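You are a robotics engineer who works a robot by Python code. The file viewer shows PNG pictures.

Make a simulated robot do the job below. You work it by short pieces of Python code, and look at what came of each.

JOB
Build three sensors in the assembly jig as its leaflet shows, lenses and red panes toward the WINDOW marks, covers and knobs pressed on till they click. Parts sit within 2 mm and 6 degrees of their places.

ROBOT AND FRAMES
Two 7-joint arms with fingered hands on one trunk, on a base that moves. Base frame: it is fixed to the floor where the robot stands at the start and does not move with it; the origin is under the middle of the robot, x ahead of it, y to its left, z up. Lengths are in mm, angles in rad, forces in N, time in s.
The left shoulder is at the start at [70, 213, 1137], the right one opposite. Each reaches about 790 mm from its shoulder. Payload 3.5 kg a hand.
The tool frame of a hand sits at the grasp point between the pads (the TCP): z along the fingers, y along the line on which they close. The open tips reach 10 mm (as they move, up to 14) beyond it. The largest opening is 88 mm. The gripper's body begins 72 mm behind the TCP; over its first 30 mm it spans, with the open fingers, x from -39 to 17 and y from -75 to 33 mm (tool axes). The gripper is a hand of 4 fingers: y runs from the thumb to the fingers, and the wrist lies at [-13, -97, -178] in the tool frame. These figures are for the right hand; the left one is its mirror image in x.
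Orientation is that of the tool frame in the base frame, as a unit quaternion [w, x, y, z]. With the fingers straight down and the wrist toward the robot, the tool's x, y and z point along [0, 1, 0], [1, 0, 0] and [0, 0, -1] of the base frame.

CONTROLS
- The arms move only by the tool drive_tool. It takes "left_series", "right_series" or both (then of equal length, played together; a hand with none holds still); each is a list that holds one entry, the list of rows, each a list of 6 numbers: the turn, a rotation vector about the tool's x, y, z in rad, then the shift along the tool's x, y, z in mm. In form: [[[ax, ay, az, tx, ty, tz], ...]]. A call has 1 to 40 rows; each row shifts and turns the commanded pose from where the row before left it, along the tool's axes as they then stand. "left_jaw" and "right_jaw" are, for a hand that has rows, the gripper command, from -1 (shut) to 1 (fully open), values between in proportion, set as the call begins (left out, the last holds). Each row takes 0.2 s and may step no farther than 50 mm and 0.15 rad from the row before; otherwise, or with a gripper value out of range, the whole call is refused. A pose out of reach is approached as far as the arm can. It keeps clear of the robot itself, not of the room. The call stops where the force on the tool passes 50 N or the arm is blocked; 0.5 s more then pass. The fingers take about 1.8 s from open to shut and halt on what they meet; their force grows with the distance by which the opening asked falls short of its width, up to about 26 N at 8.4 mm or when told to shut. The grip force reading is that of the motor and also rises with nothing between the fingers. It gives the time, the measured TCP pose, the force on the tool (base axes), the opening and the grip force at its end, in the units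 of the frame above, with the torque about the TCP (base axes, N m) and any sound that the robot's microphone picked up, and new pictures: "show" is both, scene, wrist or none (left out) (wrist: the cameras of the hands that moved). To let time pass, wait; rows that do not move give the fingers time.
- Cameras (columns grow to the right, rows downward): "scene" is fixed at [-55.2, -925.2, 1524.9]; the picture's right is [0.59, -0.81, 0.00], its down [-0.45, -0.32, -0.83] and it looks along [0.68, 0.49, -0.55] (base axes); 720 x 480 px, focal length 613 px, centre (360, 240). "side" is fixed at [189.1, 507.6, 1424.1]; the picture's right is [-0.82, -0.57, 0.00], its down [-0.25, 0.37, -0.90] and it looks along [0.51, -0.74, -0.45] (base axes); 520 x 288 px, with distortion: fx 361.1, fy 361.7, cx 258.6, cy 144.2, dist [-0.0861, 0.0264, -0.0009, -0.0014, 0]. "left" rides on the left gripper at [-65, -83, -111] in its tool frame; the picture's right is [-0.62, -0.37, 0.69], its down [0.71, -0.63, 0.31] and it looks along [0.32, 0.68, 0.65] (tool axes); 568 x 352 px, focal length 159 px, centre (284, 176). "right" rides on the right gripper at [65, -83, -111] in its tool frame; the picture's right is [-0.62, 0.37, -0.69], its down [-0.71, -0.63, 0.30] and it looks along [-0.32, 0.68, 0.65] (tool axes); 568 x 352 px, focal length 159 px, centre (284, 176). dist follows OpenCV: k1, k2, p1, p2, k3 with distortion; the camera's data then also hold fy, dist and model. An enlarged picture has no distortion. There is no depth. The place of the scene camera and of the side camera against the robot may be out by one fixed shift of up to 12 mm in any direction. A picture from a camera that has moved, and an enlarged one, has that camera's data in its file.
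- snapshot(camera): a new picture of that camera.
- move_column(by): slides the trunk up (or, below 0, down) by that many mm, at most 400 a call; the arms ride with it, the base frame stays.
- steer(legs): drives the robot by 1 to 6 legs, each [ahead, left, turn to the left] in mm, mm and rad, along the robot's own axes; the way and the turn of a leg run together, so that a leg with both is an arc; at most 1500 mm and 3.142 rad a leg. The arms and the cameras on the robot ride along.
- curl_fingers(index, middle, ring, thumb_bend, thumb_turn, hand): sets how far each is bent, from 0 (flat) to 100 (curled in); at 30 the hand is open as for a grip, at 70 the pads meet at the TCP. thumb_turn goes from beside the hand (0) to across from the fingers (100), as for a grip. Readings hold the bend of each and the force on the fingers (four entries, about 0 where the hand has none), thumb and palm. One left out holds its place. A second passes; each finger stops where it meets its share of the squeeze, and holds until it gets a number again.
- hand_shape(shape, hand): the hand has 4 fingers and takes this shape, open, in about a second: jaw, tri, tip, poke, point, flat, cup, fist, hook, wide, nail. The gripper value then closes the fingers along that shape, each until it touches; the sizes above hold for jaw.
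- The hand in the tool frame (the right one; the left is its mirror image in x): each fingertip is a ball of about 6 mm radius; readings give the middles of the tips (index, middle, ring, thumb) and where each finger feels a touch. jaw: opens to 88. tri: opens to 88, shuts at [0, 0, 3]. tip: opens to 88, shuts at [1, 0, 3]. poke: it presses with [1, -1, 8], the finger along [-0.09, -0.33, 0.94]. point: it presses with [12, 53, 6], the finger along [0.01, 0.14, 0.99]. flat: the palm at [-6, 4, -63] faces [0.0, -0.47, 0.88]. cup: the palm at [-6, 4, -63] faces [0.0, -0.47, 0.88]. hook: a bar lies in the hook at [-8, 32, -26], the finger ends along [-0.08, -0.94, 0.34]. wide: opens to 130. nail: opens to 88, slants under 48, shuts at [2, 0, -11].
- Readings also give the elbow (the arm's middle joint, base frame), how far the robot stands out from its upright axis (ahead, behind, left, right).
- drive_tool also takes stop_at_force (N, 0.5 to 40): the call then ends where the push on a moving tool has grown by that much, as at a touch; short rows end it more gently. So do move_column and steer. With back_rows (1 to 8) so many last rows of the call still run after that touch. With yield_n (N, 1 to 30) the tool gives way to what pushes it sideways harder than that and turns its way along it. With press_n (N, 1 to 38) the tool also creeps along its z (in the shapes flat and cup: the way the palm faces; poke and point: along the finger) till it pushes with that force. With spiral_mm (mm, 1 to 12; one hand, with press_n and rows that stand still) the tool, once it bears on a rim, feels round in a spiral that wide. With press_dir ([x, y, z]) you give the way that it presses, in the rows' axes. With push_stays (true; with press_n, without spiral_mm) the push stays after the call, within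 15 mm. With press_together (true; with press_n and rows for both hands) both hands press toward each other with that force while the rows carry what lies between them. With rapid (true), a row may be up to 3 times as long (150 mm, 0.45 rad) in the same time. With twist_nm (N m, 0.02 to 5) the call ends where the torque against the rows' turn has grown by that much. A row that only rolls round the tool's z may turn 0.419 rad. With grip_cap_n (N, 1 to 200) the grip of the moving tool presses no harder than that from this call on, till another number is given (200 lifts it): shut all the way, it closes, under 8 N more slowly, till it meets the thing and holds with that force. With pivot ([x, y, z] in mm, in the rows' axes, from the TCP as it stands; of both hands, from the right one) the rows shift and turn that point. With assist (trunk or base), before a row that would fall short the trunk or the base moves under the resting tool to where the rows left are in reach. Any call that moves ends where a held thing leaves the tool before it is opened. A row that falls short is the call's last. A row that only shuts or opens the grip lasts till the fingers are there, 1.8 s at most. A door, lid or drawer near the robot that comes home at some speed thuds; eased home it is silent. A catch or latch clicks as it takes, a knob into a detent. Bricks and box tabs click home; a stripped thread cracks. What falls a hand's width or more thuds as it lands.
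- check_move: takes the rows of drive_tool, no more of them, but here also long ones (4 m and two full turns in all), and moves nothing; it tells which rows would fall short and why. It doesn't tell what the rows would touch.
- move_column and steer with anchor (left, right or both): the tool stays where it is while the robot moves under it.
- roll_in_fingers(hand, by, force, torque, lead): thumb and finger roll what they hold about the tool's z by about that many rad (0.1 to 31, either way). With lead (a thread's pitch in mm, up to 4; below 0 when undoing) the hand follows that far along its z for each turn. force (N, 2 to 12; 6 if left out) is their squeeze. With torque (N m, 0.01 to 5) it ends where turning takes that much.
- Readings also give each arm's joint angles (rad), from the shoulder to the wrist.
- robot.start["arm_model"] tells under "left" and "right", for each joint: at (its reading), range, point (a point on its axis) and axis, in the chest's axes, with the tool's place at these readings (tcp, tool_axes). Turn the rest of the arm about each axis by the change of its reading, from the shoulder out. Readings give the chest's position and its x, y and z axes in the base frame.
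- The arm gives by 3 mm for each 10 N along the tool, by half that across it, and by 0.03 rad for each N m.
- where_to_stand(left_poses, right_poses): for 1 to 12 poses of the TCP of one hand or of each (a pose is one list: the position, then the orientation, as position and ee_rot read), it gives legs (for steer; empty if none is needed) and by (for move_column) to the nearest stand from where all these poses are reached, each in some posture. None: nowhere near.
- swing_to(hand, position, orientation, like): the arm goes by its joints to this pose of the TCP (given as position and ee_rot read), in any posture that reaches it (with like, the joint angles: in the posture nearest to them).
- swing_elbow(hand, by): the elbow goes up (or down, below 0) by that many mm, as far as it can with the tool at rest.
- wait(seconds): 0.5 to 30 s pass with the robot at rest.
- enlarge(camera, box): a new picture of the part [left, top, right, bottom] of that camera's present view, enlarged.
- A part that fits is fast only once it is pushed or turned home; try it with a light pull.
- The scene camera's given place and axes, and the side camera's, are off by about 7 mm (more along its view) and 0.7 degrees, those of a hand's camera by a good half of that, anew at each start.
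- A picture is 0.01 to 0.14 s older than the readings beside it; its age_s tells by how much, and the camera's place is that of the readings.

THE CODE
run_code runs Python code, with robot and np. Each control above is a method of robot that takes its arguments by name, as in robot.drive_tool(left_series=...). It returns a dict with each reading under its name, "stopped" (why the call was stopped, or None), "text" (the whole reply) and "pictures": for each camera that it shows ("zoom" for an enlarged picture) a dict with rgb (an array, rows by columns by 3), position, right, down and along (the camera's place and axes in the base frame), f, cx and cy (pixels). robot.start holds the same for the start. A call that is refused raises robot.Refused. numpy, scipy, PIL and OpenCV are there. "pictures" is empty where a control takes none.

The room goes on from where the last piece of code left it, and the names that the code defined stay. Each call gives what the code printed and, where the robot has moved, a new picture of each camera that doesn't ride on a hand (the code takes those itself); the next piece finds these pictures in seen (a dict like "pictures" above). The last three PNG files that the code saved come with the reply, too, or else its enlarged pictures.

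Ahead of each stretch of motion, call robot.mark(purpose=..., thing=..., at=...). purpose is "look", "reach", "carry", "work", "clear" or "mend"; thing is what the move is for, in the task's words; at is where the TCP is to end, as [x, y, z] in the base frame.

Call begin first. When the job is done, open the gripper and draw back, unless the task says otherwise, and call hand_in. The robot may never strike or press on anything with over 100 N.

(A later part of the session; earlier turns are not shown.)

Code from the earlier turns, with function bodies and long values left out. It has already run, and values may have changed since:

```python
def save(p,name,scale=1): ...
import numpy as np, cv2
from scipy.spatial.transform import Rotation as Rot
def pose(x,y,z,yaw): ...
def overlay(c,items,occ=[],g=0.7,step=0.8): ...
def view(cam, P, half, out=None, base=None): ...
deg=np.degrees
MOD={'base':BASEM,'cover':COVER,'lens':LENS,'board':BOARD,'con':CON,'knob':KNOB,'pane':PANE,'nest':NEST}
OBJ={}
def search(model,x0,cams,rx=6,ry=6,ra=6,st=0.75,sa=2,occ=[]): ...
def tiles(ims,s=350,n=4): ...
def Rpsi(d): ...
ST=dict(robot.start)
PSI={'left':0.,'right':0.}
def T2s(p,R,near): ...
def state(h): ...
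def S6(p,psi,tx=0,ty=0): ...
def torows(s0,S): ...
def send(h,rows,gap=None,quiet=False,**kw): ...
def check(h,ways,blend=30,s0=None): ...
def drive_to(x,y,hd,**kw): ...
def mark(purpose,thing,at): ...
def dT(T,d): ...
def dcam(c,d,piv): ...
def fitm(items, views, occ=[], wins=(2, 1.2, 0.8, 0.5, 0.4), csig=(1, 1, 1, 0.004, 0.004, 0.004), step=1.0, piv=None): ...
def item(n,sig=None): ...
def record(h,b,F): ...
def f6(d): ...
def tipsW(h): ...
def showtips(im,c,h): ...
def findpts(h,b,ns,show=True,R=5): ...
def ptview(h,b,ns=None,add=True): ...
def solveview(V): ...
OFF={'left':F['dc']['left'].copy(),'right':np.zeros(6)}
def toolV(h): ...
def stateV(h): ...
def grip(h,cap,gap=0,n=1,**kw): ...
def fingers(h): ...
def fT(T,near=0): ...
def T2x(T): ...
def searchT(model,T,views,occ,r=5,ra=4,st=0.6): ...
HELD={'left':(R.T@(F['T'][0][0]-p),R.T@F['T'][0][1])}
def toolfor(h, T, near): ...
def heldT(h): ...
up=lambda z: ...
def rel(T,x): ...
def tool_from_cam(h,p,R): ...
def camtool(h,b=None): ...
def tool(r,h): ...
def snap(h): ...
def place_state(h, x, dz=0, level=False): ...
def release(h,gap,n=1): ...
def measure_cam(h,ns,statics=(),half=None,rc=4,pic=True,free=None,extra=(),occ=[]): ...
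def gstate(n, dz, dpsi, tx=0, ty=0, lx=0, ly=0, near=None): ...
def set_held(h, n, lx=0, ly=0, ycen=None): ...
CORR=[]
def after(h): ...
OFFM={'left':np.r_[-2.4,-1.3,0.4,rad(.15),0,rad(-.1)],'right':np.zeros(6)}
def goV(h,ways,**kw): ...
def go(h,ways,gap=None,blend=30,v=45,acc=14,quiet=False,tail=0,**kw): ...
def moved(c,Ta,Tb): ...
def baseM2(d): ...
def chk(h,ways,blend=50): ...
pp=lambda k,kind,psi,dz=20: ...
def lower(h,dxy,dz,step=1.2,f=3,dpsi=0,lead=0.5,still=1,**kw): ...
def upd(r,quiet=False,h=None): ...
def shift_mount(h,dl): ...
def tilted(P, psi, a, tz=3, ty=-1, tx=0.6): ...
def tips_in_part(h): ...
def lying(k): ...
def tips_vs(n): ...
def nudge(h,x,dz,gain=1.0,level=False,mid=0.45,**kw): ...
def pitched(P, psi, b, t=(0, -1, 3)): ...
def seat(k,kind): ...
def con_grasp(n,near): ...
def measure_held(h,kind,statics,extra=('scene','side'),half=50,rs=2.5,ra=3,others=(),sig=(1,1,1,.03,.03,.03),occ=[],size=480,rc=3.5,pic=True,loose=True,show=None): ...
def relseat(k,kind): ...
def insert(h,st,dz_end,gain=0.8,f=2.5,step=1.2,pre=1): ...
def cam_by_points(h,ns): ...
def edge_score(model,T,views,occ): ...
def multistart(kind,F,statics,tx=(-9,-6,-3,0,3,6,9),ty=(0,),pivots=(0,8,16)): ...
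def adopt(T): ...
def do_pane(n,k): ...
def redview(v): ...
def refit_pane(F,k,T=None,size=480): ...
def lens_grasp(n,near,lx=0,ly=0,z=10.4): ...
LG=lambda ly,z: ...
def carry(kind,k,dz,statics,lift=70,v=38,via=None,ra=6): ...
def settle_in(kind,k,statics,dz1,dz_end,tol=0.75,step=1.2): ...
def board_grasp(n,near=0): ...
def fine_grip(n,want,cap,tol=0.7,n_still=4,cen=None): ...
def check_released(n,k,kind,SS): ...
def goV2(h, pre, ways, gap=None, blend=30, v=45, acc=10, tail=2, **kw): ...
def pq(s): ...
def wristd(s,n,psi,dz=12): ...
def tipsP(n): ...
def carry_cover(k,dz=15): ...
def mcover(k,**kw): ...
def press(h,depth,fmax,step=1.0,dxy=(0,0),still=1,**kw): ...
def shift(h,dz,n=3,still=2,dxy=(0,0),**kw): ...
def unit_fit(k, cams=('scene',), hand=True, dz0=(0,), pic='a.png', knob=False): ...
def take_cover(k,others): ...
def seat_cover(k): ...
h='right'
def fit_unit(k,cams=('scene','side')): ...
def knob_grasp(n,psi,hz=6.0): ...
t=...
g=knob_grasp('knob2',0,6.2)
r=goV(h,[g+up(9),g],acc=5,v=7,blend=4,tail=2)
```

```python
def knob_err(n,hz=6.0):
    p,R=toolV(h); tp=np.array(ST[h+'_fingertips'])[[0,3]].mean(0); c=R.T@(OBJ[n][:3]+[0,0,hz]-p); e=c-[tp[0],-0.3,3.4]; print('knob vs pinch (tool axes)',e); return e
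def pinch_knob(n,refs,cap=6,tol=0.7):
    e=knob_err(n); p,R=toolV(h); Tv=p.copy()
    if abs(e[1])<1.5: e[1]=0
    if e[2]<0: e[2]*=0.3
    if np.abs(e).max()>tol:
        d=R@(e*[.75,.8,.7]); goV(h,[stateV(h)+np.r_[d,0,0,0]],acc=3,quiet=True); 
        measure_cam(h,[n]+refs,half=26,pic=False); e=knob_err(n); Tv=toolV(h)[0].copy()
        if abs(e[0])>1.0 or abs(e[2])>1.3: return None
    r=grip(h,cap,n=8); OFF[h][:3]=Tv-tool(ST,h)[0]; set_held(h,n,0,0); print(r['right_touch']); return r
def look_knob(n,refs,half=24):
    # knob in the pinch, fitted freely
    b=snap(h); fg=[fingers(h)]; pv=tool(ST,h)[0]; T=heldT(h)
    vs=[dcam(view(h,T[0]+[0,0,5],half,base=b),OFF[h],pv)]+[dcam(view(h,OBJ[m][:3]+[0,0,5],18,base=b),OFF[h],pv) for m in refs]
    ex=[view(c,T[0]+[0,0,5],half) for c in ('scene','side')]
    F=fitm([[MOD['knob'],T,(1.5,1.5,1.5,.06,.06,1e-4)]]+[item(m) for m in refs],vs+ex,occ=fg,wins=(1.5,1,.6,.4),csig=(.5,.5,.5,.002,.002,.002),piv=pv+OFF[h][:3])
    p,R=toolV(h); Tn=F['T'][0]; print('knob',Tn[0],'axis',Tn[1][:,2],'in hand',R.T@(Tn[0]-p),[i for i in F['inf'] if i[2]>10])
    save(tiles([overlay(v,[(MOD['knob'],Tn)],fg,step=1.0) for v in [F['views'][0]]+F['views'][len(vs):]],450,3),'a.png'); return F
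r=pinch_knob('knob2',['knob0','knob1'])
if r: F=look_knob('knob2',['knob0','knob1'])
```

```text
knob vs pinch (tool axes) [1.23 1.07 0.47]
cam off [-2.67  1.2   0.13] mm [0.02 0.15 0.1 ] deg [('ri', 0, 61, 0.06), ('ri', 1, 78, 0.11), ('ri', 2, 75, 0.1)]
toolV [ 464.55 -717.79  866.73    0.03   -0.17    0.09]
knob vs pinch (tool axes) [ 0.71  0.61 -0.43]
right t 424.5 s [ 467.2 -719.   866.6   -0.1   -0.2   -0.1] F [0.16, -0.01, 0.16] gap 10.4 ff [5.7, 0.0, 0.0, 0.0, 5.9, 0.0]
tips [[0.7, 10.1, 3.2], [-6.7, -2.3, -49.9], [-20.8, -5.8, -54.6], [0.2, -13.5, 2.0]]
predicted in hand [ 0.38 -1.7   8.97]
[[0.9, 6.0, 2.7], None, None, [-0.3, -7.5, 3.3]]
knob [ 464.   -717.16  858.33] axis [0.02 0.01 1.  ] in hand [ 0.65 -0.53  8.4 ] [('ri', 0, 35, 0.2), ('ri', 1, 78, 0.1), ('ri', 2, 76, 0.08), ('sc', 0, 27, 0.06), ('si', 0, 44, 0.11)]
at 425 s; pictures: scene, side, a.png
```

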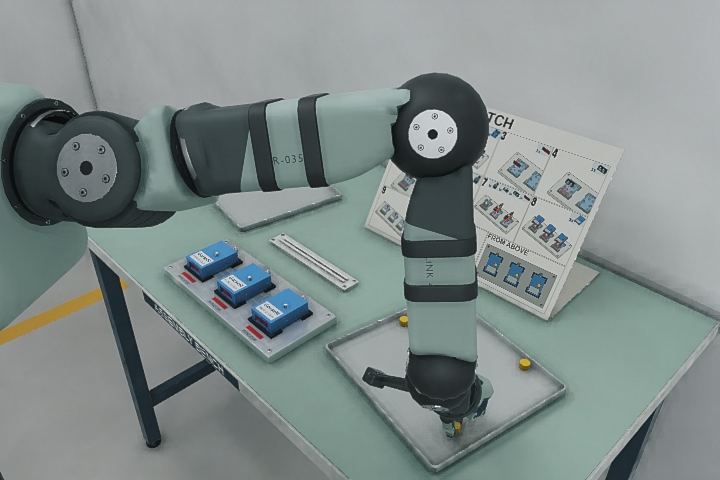

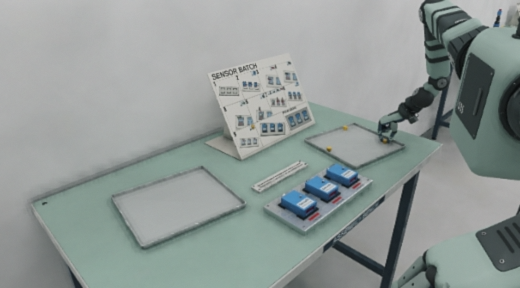

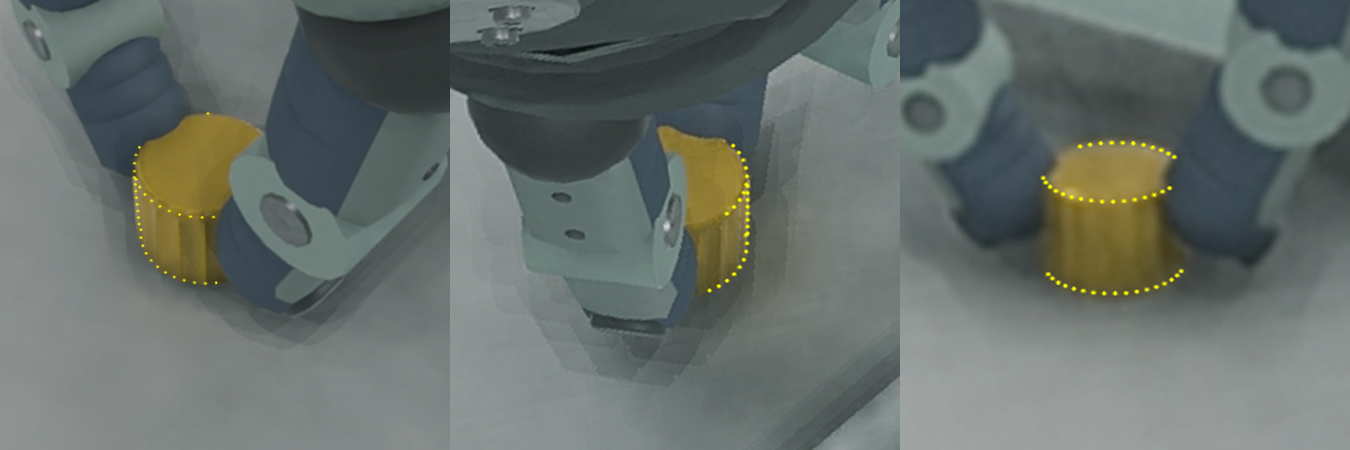

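```python
def adopt_knob(F): p,R=toolV(h); Tn=F['T'][0]; HELD[h]=(R.T@(Tn[0]-p),R.T@Tn[1])
def knob_tool(k,dz,psi,level=True):
    # tool state that stands the held knob upright on shaft k's axis, its bottom dz over the cover
    t,Rh=HELD[h]; R0=Rpsi(psi) if level else toolV(h)[1]
    a=R0@Rh[:,2]; ax=np.cross(a,[0,0,1.]); R=Rot.from_rotvec(ax*(level is True)).as_matrix()@R0
    return T2s(OBJ['shaft%d'%k][:3]+[0,0,dz]-R@t,R,psi)
def mknob(k,rs=2.0,sig=(1,1,1,.04,.04,1e-4),half=22,pic=True):
    n='cover%d'%(k+3); b=snap(h); T=heldT(h); M=MOD['knob']; fg=[fingers(h)]; pv=tool(ST,h)[0]; d0=OFF[h].copy()
    vb=view(h,OBJ[n][:3]+[0,0,8],60,base=b); c=(T[0]+[0,0,5]+OBJ['shaft%d'%k][:3])/2; vk=view(h,c,half,base=b)
    ex=[view(cm,c,half) for cm in ('scene','side')]+[view(cm,OBJ[n][:3]+[0,0,8],55) for cm in ('scene','side')]
    x=search(MOD['cover'],OBJ[n],[dcam(vb,d0,pv)],3.5,3.5,0,st=.5,occ=fg+[(M,T)]); sh=OBJ[n][:3]-x[:3]; d0[:3]+=sh
    v0=[dcam(v,d0,pv) for v in (vk,vb)]; fg[0]=(fg[0][0],(fg[0][1][0]+sh,fg[0][1][1])); T=(T[0]+sh,T[1])
    T=searchT(M,T,[v0[0]]+ex[:2],fg,rs,0,.5)
    its=[[M,T,sig],item(n,(.6,.6,.03,1e-4,1e-4,.012)),item('nest%d'%k)]
    hold=OBJ['shaft%d'%k][:3]-OBJ[n][:3]
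    F=fitm(its,v0+ex,occ=fg+[item('base%d'%k)[:2]],wins=(1.5,1,.6,.4),csig=(1.5,1.5,1.5,.004,.004,.004),piv=pv+d0[:3])
    d=F['dc'][h]; OFF[h]=np.r_[d0[:3]+d[:3],(Rot.from_rotvec(d[3:])*Rot.from_rotvec(d0[3:])).as_rotvec()]
    x=T2x(F['T'][1]); mv=x[:2]-OBJ[n][:2]
    if np.linalg.norm(mv)>.2: print(n,'moved',mv.round(2)); OBJ[n][:2]=x[:2]; OBJ['shaft%d'%k][:2]+=mv
    old=HELD[h]; adopt_knob(F); Tn=F['T'][0]; e=Tn[0]-OBJ['shaft%d'%k][:3]
    print('cam off',f6(OFF[h]),[(i[0],i[1],i[2],i[3]) for i in F['inf'] if i[1]==0 and i[2]>8]); print('in hand',HELD[h][0],'change',HELD[h][0]-old[0])
    print('knob vs shaft',e,'axis tilt deg',deg(Tn[1][:2,2]))
    V=F['views']; save(tiles([overlay(v,[(M,Tn),item('shaft%d'%k)[:2],item(n)[:2]],fg,step=1.0) for v in (V[0],V[2],V[3])],480,3) if pic else np.zeros((8,8,3),np.uint8),'a.png'); return F,e
def carry_knob(k,psi,via,dz=12,lift=75):
    t=knob_tool(k,0,psi,level=1); s=stateV(h); mark('carry','knob',t)
    ways=[s+up(lift)]+via+[t+up(50),t+up(dz)]; bl=[30]+[120]*len(via)+[25]
    n,txt,_=chk(h,ways,bl); print(n,txt,t)
    if txt!='every row is in reach': return
    r=goV(h,ways,blend=bl,v=38,acc=9,tail=3); print(r['right_fingertips'],r['right_joint angles']); return r
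adopt_knob(F)
r=carry_knob(0,-10,[S6([560,-480,950],-5)])
if r and not r['stopped']: F,e=mknob(0,sig=(1.5,1.5,1.5,.06,.06,1e-4))
```

```text
17 every row is in reach [ 531.69 -196.23  903.64  -10.      0.      0.  ]
right t 430.1 s [ 533.6 -195.4  918.8  -10.1    0.3   -0.4] F [-0.4, 0.6, -0.4] gap 10.8 ff [5.4, 0.1, 0.0, 0.1, 5.5, 0.0]
[[0.7, 10.1, 3.2], [-6.7, -0.8, -49.3], [-21.6, -2.8, -54.8], [1.0, -12.7, 2.1]] [1.951, -0.188, 0.686, 1.962, 1.114, 0.318, 1.045]
cam off [-2.11 -0.07  0.03] mm [-0.03 -0.02  0.01] deg [('ri', 0, 34, 0.13), ('ri', 0, 34, 0.1), ('sc', 0, 42, 0.05), ('si', 0, 42, 0.09), ('sc', 0, 42, 0.06), ('si', 0, 43, 0.08)]
in hand [ 1.51 -0.35  8.76] change [0.86 0.18 0.36]
knob vs shaft [ 0.22  1.59 14.83] axis tilt deg [ 0.71 -2.17]
at 430 s; pictures: scene, side, a.png
```

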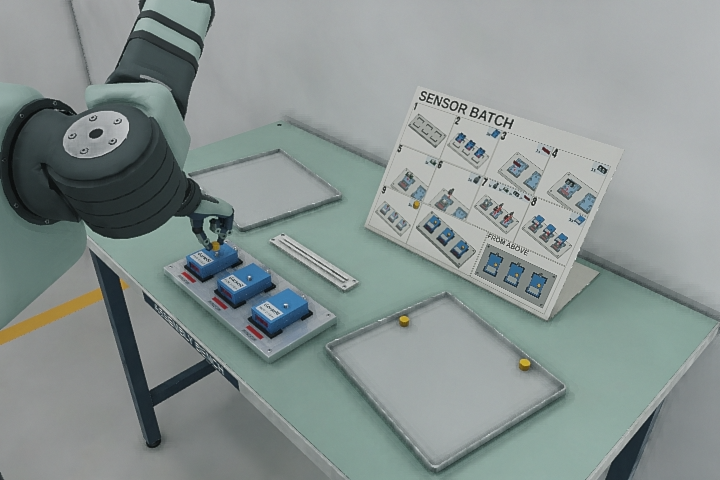

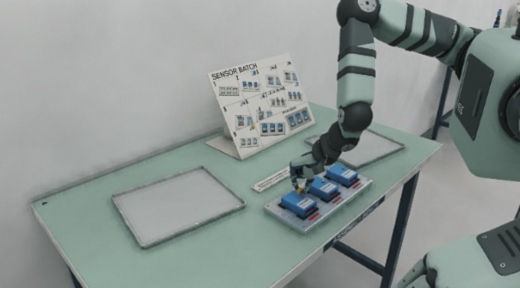

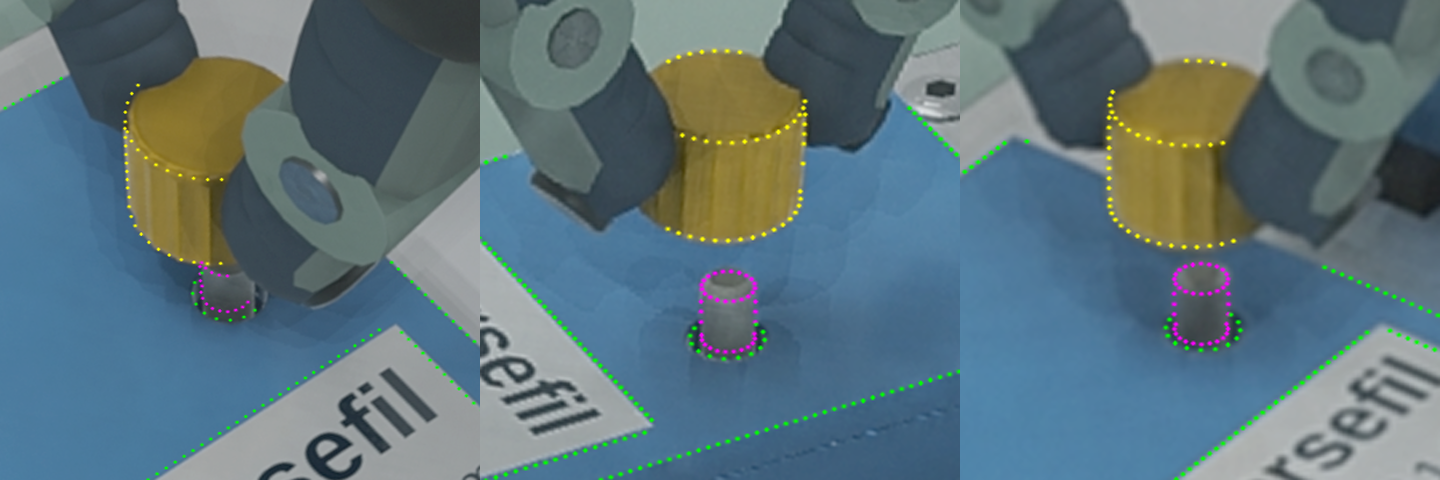

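```python
def knob_state(k,dz,g_tilt=0.7):
    t,Rh=HELD[h]; R0=toolV(h)[1]; ax=np.cross(R0@Rh[:,2],[0,0,1.]); R=Rot.from_rotvec(ax*g_tilt).as_matrix()@R0
    return T2s(OBJ['shaft%d'%k][:3]+[0,0,dz]-R@t,R,PSI[h])
def knob_nudge(k,dz,gain=0.9,g_tilt=0.7):
    s=stateV(h); d=knob_state(k,dz,g_tilt)-s; d[:2]*=gain; CORR.append(dict(h=h,s=s,d=d)); print('cmd',d)
    ways=[s+d] if abs(d[2])<4 else [s+d*np.r_[1,1,.45,1,1,1],s+d]
    return goV(h,ways,acc=3,v=6,blend=2,quiet=True,tail=2)
def knob_insert(k,dz_end,gain=0.8,f=2.5,step=1.0,pre=1):
    s=stateV(h); d=knob_state(k,dz_end,0)-s; print('cmd',d); s0=state(h)
    a=s0+np.r_[d[:2]*gain,-0.2,0,0,0]; n=max(1,int(np.ceil((-d[2]-0.6)/step)))
    S=[a]+[a+up(-0.4)]*pre+[a+up(-0.4+(d[2]+0.6)*(i+1)/n) for i in range(n)]; S+=[S[-1]]
    r=upd(send(h,torows(s0,S),stop_at_force=f),h=h); OFF[h]=(OFF[h]+OFFM[h])/2; return s,r
knob_nudge(0,8.6)
F,e=mknob(0,rs=1.5); after(h)
```

```text
cmd [-0.26 -1.22 -6.19  0.01 -1.52 -0.5 ]
cam off [-2.58  0.23  0.09] mm [-0.    0.    0.02] deg [('ri', 0, 33, 0.08), ('ri', 0, 33, 0.08), ('sc', 0, 43, 0.1), ('si', 0, 42, 0.08), ('sc', 0, 41, 0.12), ('si', 0, 42, 0.1)]
in hand [ 1.5  -0.66  8.81] change [-0.01 -0.31  0.05]
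knob vs shaft [-0.57 -0.71  8.09] axis tilt deg [ 0.   -0.85]
got [-0.55 -2.09 -6.64  0.01 -1.68 -0.46] excess [-0.29 -0.87 -0.45  0.   -0.16  0.03]
at 432 s; pictures: scene, side, a.png
```

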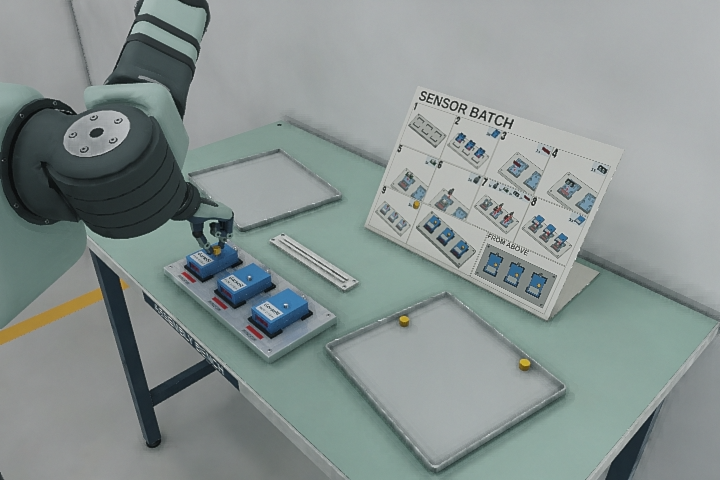

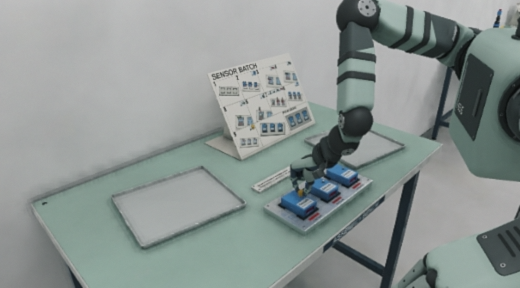

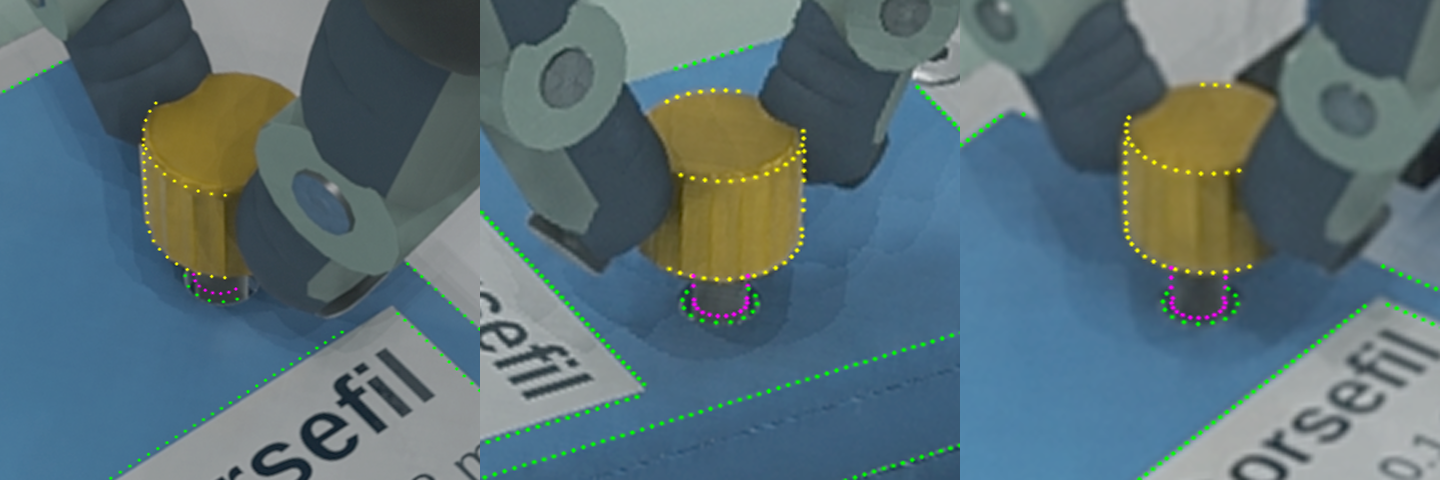

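```python
s,r=knob_insert(0,0.5,gain=0.8)
F,e=mknob(0,rs=1.5,sig=(1,1,2,.05,.05,1e-4)); print('got',stateV(h)-s, r['right_touch'])
```

```text
cmd [ 0.57  0.71 -7.59  0.    0.    0.  ]
right t 433.7 s [ 533.9 -197.   904.8  -10.1   -1.4   -0.9] F [-0.2, 0.0, 1.1] gap 10.8 ff [5.7, 0.0, 0.1, 0.0, 5.5, 0.1]
cam off [-2.4   0.72  0.8 ] mm [-0.03  0.01  0.05] deg [('ri', 0, 34, 0.17), ('ri', 0, 34, 0.13), ('sc', 0, 40, 0.08), ('si', 0, 43, 0.07), ('sc', 0, 40, 0.09), ('si', 0, 42, 0.05)]
in hand [ 1.17 -0.16  8.3 ] change [-0.33  0.5  -0.51]
knob vs shaft [0.38 0.14 2.01] axis tilt deg [0.12 0.84]
got [ 0.52  1.26 -6.6  -0.02 -0.02 -0.  ] [[0.3, 8.1, 2.7], None, None, [0.5, -7.8, 1.4]]
at 434 s; pictures: scene, side, a.png
```

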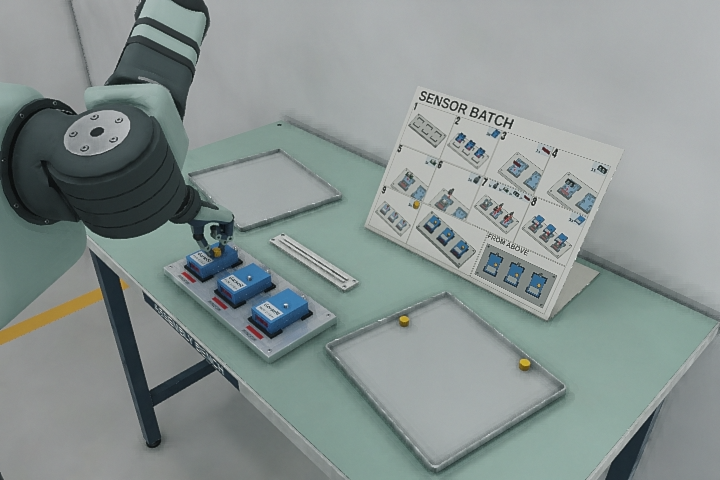

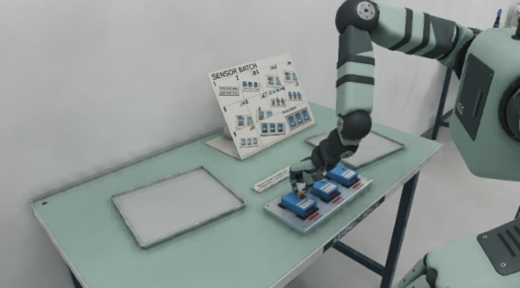

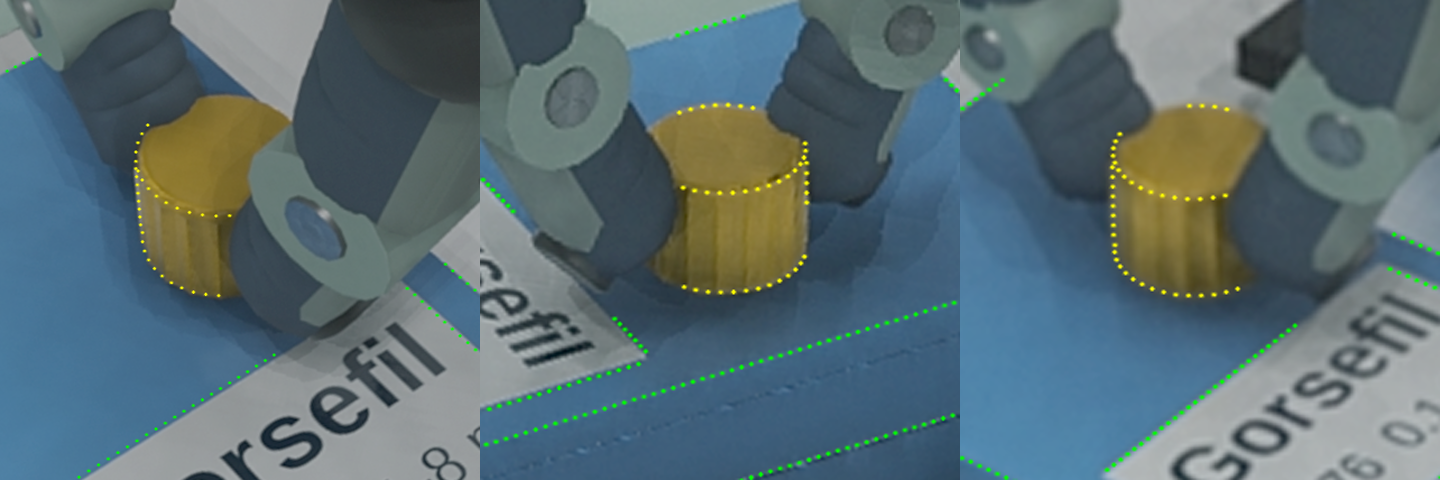

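```python
mark('work','knob',stateV(h)+up(-1.5))
r=press(h,5.5,12,step=0.9,grip_cap_n=10); print(r.get('heard'),r['right_fingertips'],r['right_touch'])
F,e=mknob(0,rs=2,sig=(1,1,2,.05,.05,1e-4))
```

```text
heard : snap
right t 435.5 s [ 534.6 -195.2  902.7  -10.2   -1.3   -1. ] F [-0.7, -0.5, 9.0] gap 9.6 ff [10.2, 0.0, 0.0, 0.0, 10.0, 0.0]
sank [ 0.72  1.83 -2.06] torque [0.01, 0.02, 0.0] []
snap [[1.3, 8.4, 2.5], [-7.1, -1.8, -48.8], [-21.6, -2.8, -54.8], [1.6, -11.6, 1.8]] [[1.5, 6.9, 3.1], None, None, [1.2, -8.6, 3.7]]
cam off [-2.67 -1.23  0.4 ] mm [-0.06 -0.02  0.13] deg [('ri', 0, 28, 0.12), ('ri', 0, 28, 0.12), ('sc', 0, 32, 0.1), ('si', 0, 33, 0.1), ('sc', 0, 32, 0.11), ('si', 0, 33, 0.09)]
in hand [ 1.28 -0.22  6.91] change [ 0.11 -0.06 -1.39]
knob vs shaft [0.79 0.19 0.95] axis tilt deg [ 0.96 -0.47]
at 436 s; pictures: scene, side, a.png
```

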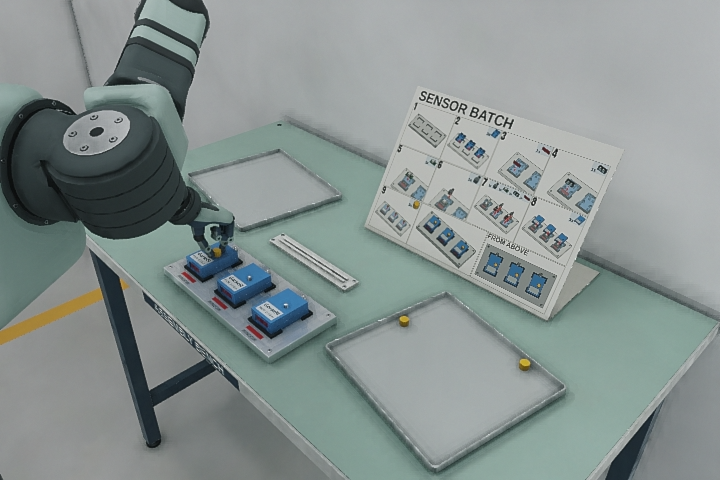

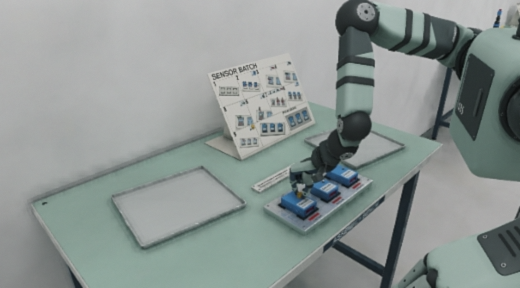

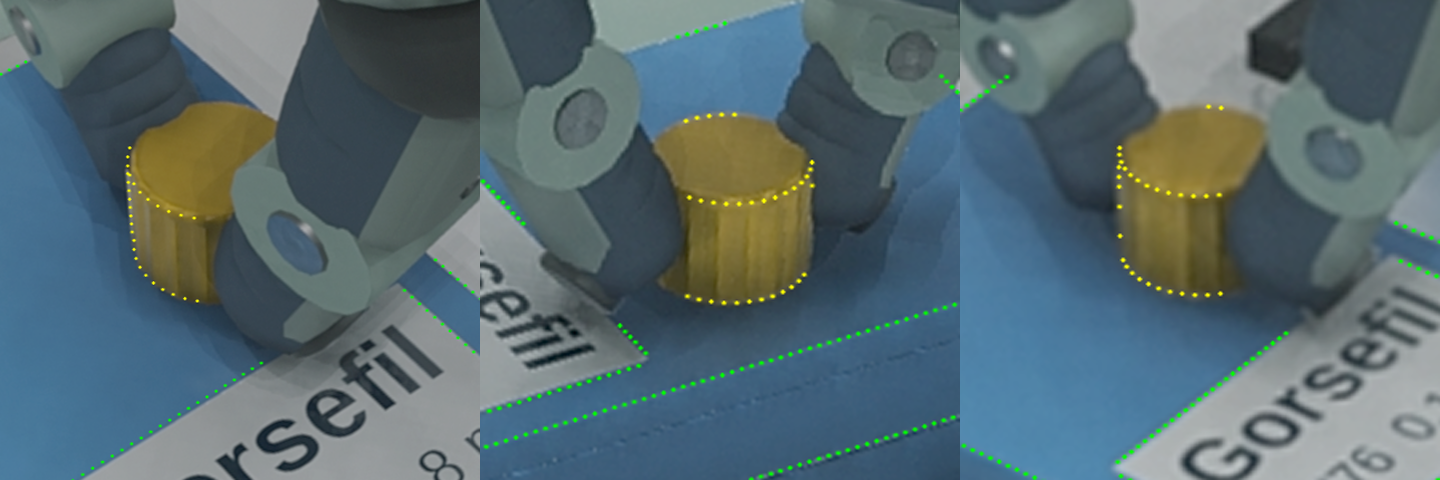

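```python
d0=OFF[h].copy()
r=shift(h,5.6,n=3,still=3); OFF[h]=(d0+OFFM[h])/2
def knob_and_cover(k,hand=True,pic='a.png',kz=(1,2.2)):
    n='cover%d'%(k+3); c=OBJ['shaft%d'%k][:3]+[0,0,5]; fg=[fingers(h)]
    vs=[view(cm,c,22) for cm in ('scene','side')]+[view(cm,OBJ[n][:3]+[0,0,8],55) for cm in ('scene','side')]
    best=None
    for z in kz:
      for cz in (0,z-1):
        its=[[MOD['knob'],pose(*(OBJ['shaft%d'%k]+[0,0,z,0])),(1,1,1.5,.03,.03,1e-4)],[MOD['cover'],pose(*(OBJ[n]+[0,0,cz,0])),(1,1,1.5,.03,.03,.03)]]
        F=fitm(its,vs,occ=fg+[item('base%d'%k)[:2],item('nest%d'%k)[:2]],wins=(1.5,1,.6,.4),csig=None); sc_=sum(i[2] for i in F['inf'])
        if best is None or sc_>best[0]: best=(sc_,F)
    F=best[1]; Tk,Tc=F['T']; print('cover vs nest',fT(rel(Tc,OBJ['nest%d'%k])))
    print('knob vs hole',Tc[1].T@(Tk[0]-Tc[0])-[4.19,-11,12.53],'tilt',deg((Tc[1].T@Tk[1])[:2,2]),[(i[0],i[1],i[2],i[3]) for i in F['inf'] if i[2]>20])
    save(tiles([overlay(v,[(MOD['knob'],Tk),(MOD['cover'],Tc)],fg,step=1.5) for v in F['views']],400,4),pic); return F
F=knob_and_cover(0)
```

```text
right t 436.8 s [ 534.4 -196.5  904.3  -10.2   -1.4   -0.8] F [-0.28, 0.44, 1.42] gap 9.6 ff [9.3, 0.0, 0.0, 0.0, 9.9, 0.1]
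moved [-0.15 -1.27  1.62]
cover vs nest [-0.43  0.06 13.04] yaw 0.20 tilt [0.03 0.06]
knob vs hole [ 0.98 -0.06  1.27] tilt [0.38 0.09] [('sc', 0, 39, 0.06), ('sc', 1, 95, 0.18), ('si', 0, 39, 0.07), ('si', 1, 37, 0.07), ('sc', 0, 39, 0.06), ('sc', 1, 478, 0.1), ('si', 0, 40, 0.06), ('si', 1, 433, 0.06)]
at 437 s; pictures: scene, side, a.png
```

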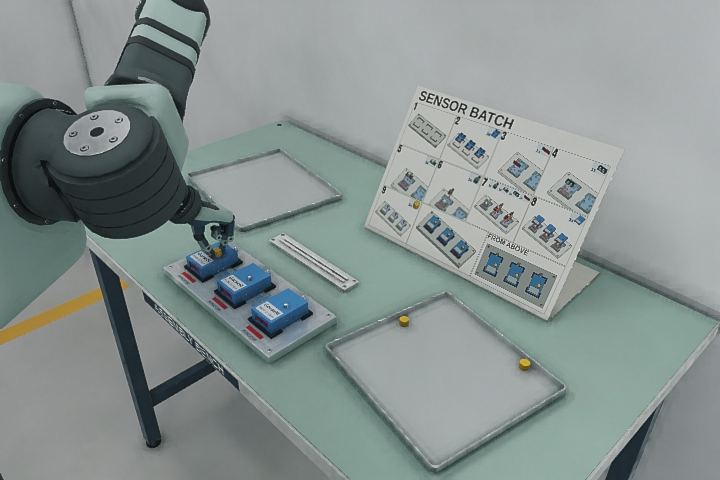

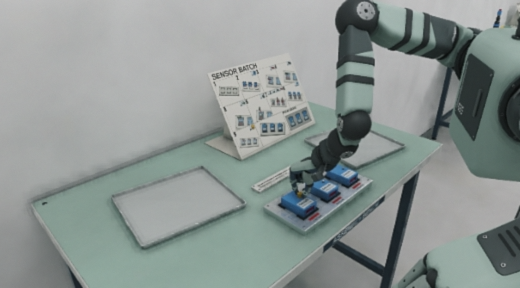

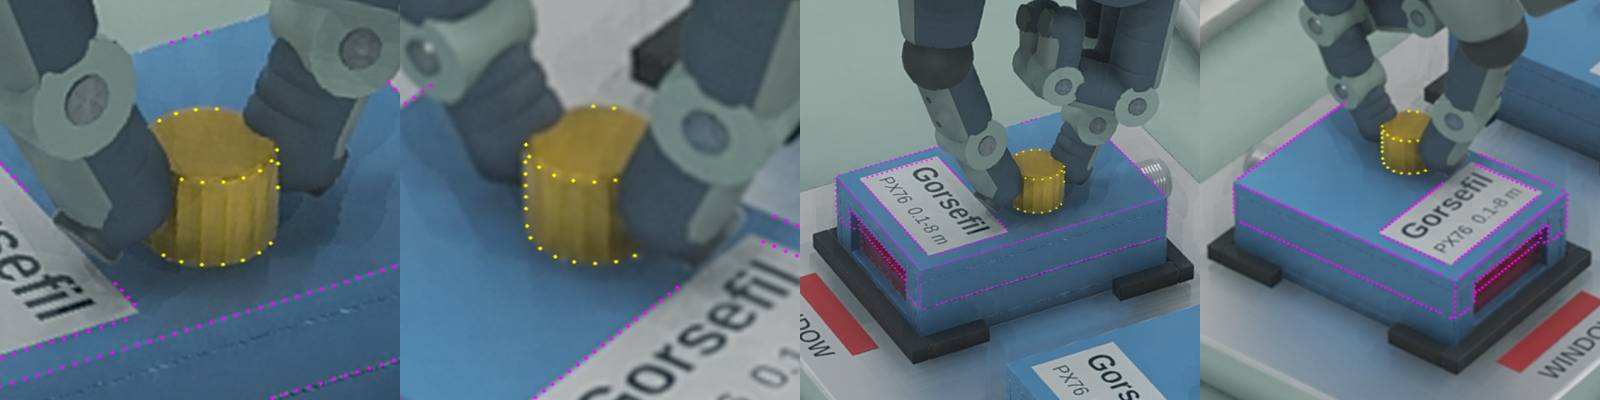

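```python
r=shift(h,2.3,n=2,still=3)
F=knob_and_cover(0,kz=(1.2,2.2,3))
```

```text
right t 437.9 s [ 533.9 -198.3  907.   -10.2   -1.5   -0.8] F [0.23, -0.07, -0.19] gap 9.5 ff [9.5, 0.0, 0.0, 0.1, 9.4, 0.1]
moved [-0.56 -1.78  2.69]
cover vs nest [-0.5  -0.12 13.04] yaw 0.42 tilt [0.03 0.04]
knob vs hole [ 1.02 -0.29  2.84] tilt [0.47 0.08] [('sc', 0, 33, 0.06), ('sc', 1, 108, 0.16), ('si', 0, 46, 0.08), ('si', 1, 54, 0.06), ('sc', 0, 33, 0.04), ('sc', 1, 491, 0.09), ('si', 0, 44, 0.05), ('si', 1, 458, 0.06)]
at 438 s; pictures: scene, side, a.png
```

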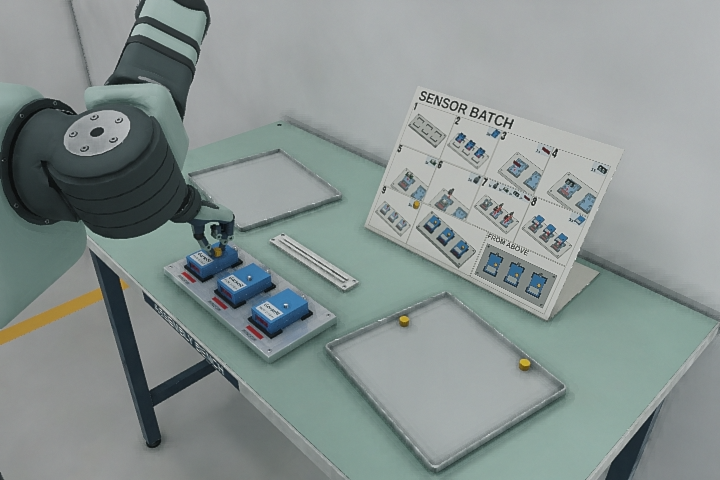

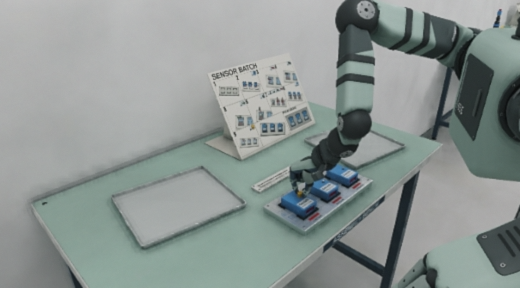

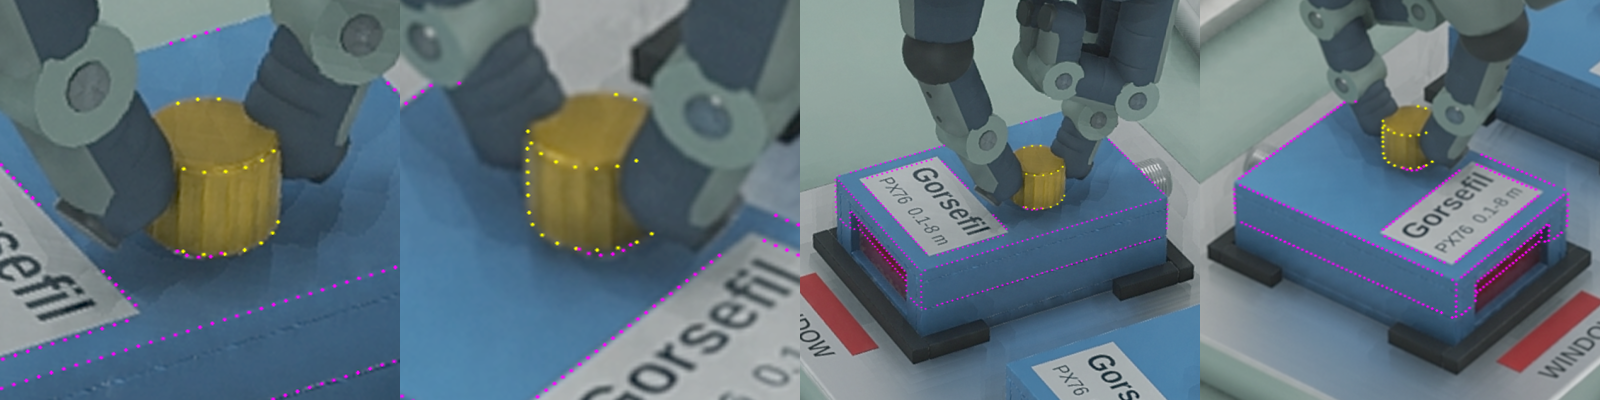

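```python
r=shift(h,-2.4,n=2,still=3,dxy=(-0.4,0.2))
F=knob_and_cover(0,kz=(1.1,2.0))
```

```text
right t 439.0 s [ 532.7 -197.6  904.2  -10.1   -1.4   -0.8] F [-0.01, 0.38, 1.09] gap 9.5 ff [9.5, 0.1, 0.0, 0.0, 9.6, 0.0]
moved [-1.21  0.65 -2.85]
cover vs nest [-0.49 -0.12 13.05] yaw 0.39 tilt [0.02 0.08]
knob vs hole [ 0.64 -0.19  1.23] tilt [0.28 0.06] [('sc', 0, 34, 0.07), ('sc', 1, 90, 0.19), ('si', 0, 44, 0.08), ('si', 1, 35, 0.09), ('sc', 0, 34, 0.06), ('sc', 1, 461, 0.1), ('si', 0, 46, 0.08), ('si', 1, 440, 0.07)]
at 439 s; pictures: scene, side, a.png
```

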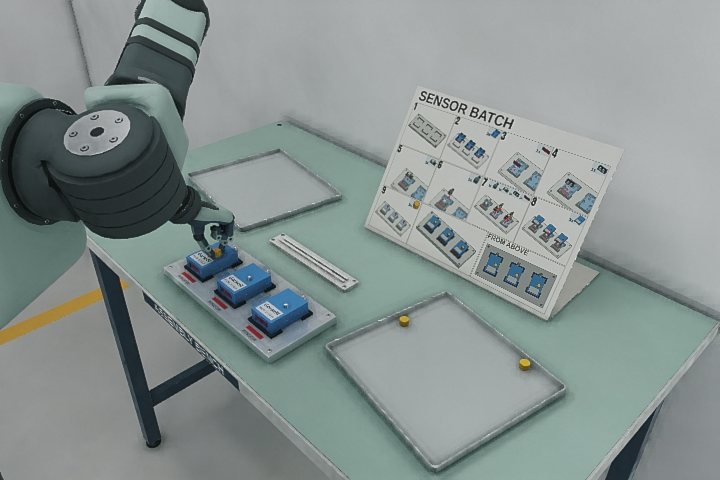

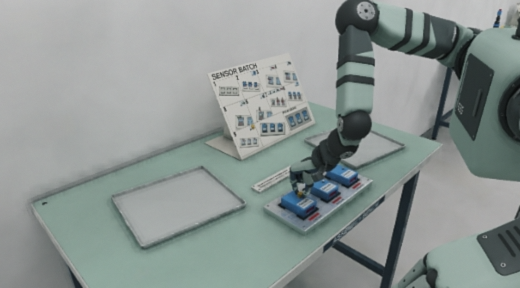

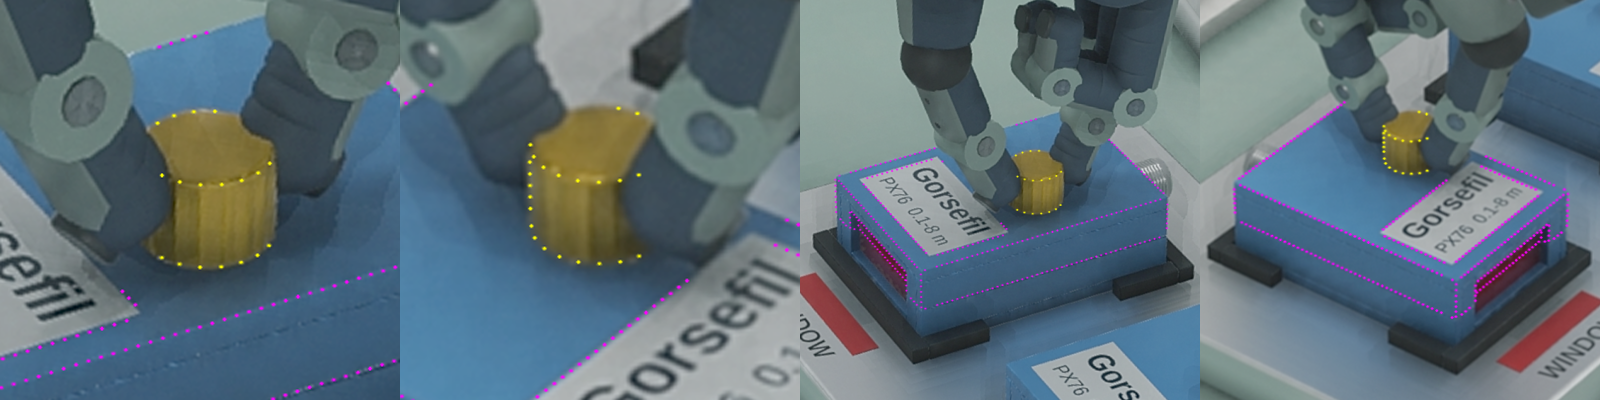

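```python
mark('clear','knob',stateV(h)+up(50))
r=release(h,25); s=stateV(h)
F=knob_and_cover(0,kz=(1.1,2.0))
for pg,k,pt in [(69,1,40),(69,1,10),(69,2,70),(-111,1,-10),(-111,1,10)]:
    g=knob_grasp('knob1',pg); t=S6(OBJ['shaft%d'%k][:3]+[0,0,9.3],pt)
    print('knob1',pg,k,pt,chk(h,[s+up(55),g+up(80),g,g+up(75),t+up(50),t],[25,40,1,30,25])[1][:160])
for pg,k,pt in [(-21,1,-10),(-21,1,10),(-21,1,30),(-21,2,60),(-21,2,75)]:
    g=knob_grasp('knob0',pg); t=S6(OBJ['shaft%d'%k][:3]+[0,0,9.3],pt)
    print('knob0',pg,k,pt,chk(h,[s+up(55),g+up(80),g,g+up(75),t+up(50),t],[25,40,1,30,25])[1][:160])
```

```text
right t 440.6 s [ 532.7 -197.6  903.7  -10.1   -1.4   -0.7] F [0.16, 0.25, 0.85] gap 23.9 ff [0.0, 0.1, 0.0, 0.0, 0.0, 0.0]
cover vs nest [-0.5  -0.11 13.08] yaw 0.39 tilt [0.02 0.12]
knob vs hole [ 0.35 -0.13  1.26] tilt [-0.19 -0.01] [('sc', 0, 78, 0.11), ('sc', 1, 102, 0.19), ('si', 0, 78, 0.07), ('si', 1, 34, 0.07), ('sc', 0, 78, 0.08), ('sc', 1, 454, 0.12), ('si', 0, 77, 0.09), ('si', 1, 424, 0.06)]
knob1 69 1 40 every row is in reach
knob1 69 1 10 every row is in reach
knob1 69 2 70 every row is in reach
knob1 -111 1 -10 every row is in reach
knob1 -111 1 10 every row is in reach
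knob0 -21 1 -10 every row is in reach
knob0 -21 1 10 every row is in reach
knob0 -21 1 30 every row is in reach
knob0 -21 2 60 every row is in reach
knob0 -21 2 75 every row is in reach
at 441 s; pictures: scene, side, a.png
```

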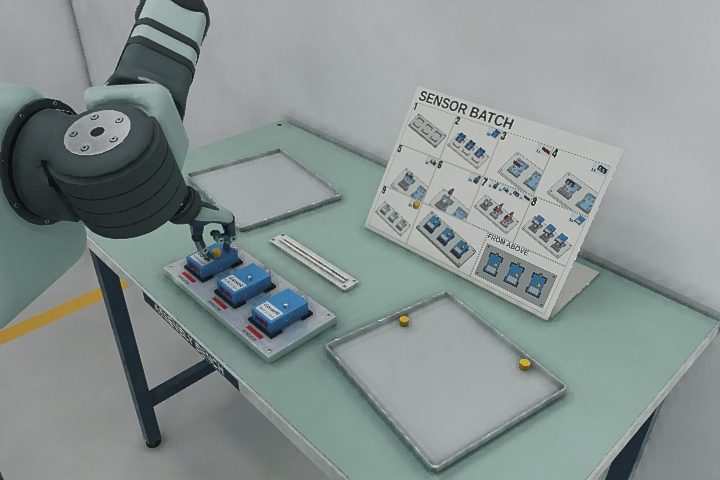

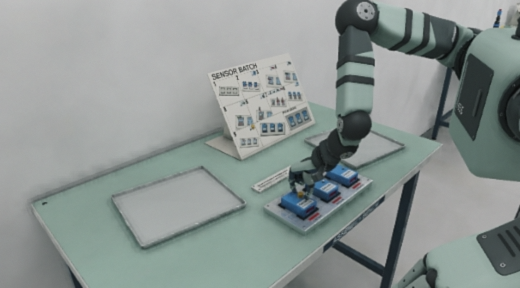

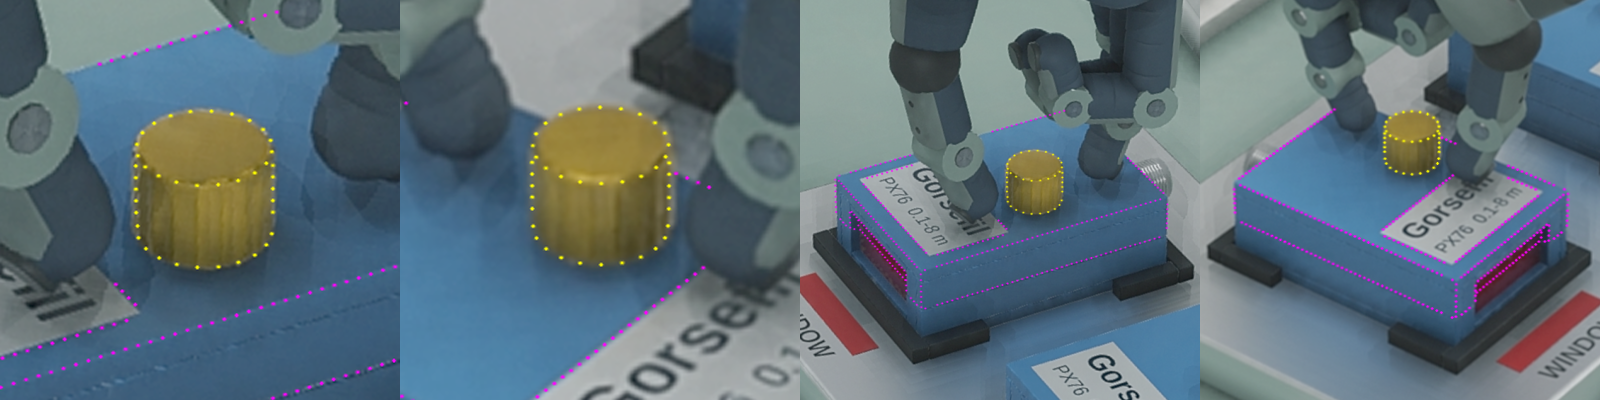

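```python
OBJ['knob3']=T2x(F['T'][0]); OFF[h]=OFFM[h].copy(); s=stateV(h)
g=knob_grasp('knob0',-21)
ways=[s+up(55),g+up(80),g+up(19)]; bl=[25,40]
n,txt,_=chk(h,ways,bl); print(n,txt)
if txt=='every row is in reach':
    mark('reach','knob',g)
    r=goV(h,ways,blend=bl,acc=9,tail=2)
    F=measure_cam(h,['knob0','knob1'],extra=('scene','side'),half=30); tipsP('knob0'); knob_err('knob0'); print(r['right_fingertips'])
```

```text
13 every row is in reach
right t 444.8 s [ 612.8 -544.7  885.   -20.8    0.2    0.1] F [1.3, 0.3, 0.0] gap 23.9 ff [0.0, 0.0, 0.1, 0.0, 0.0, 0.0]
cam off [-3.28 -0.09  0.17] mm [ 0.02 -0.    0.06] deg [('ri', 0, 49, 0.07), ('ri', 1, 65, 0.06), ('sc', 0, 78, 0.11), ('si', 0, 70, 0.09)]
toolV [ 609.49 -544.75  885.13  -20.69    0.26    0.06]
tips in part frame [[18.7, -4.6, 24.0], [-17.8, 8.4, 24.6]]
knob vs pinch (tool axes) [-1.99 -0.18 17.93]
[[0.3, 18.6, 3.3], [-6.9, -4.0, -40.4], [-21.0, -6.7, -45.4], [-0.4, -20.1, 2.8]]
at 445 s; pictures: scene, side, a.png
```

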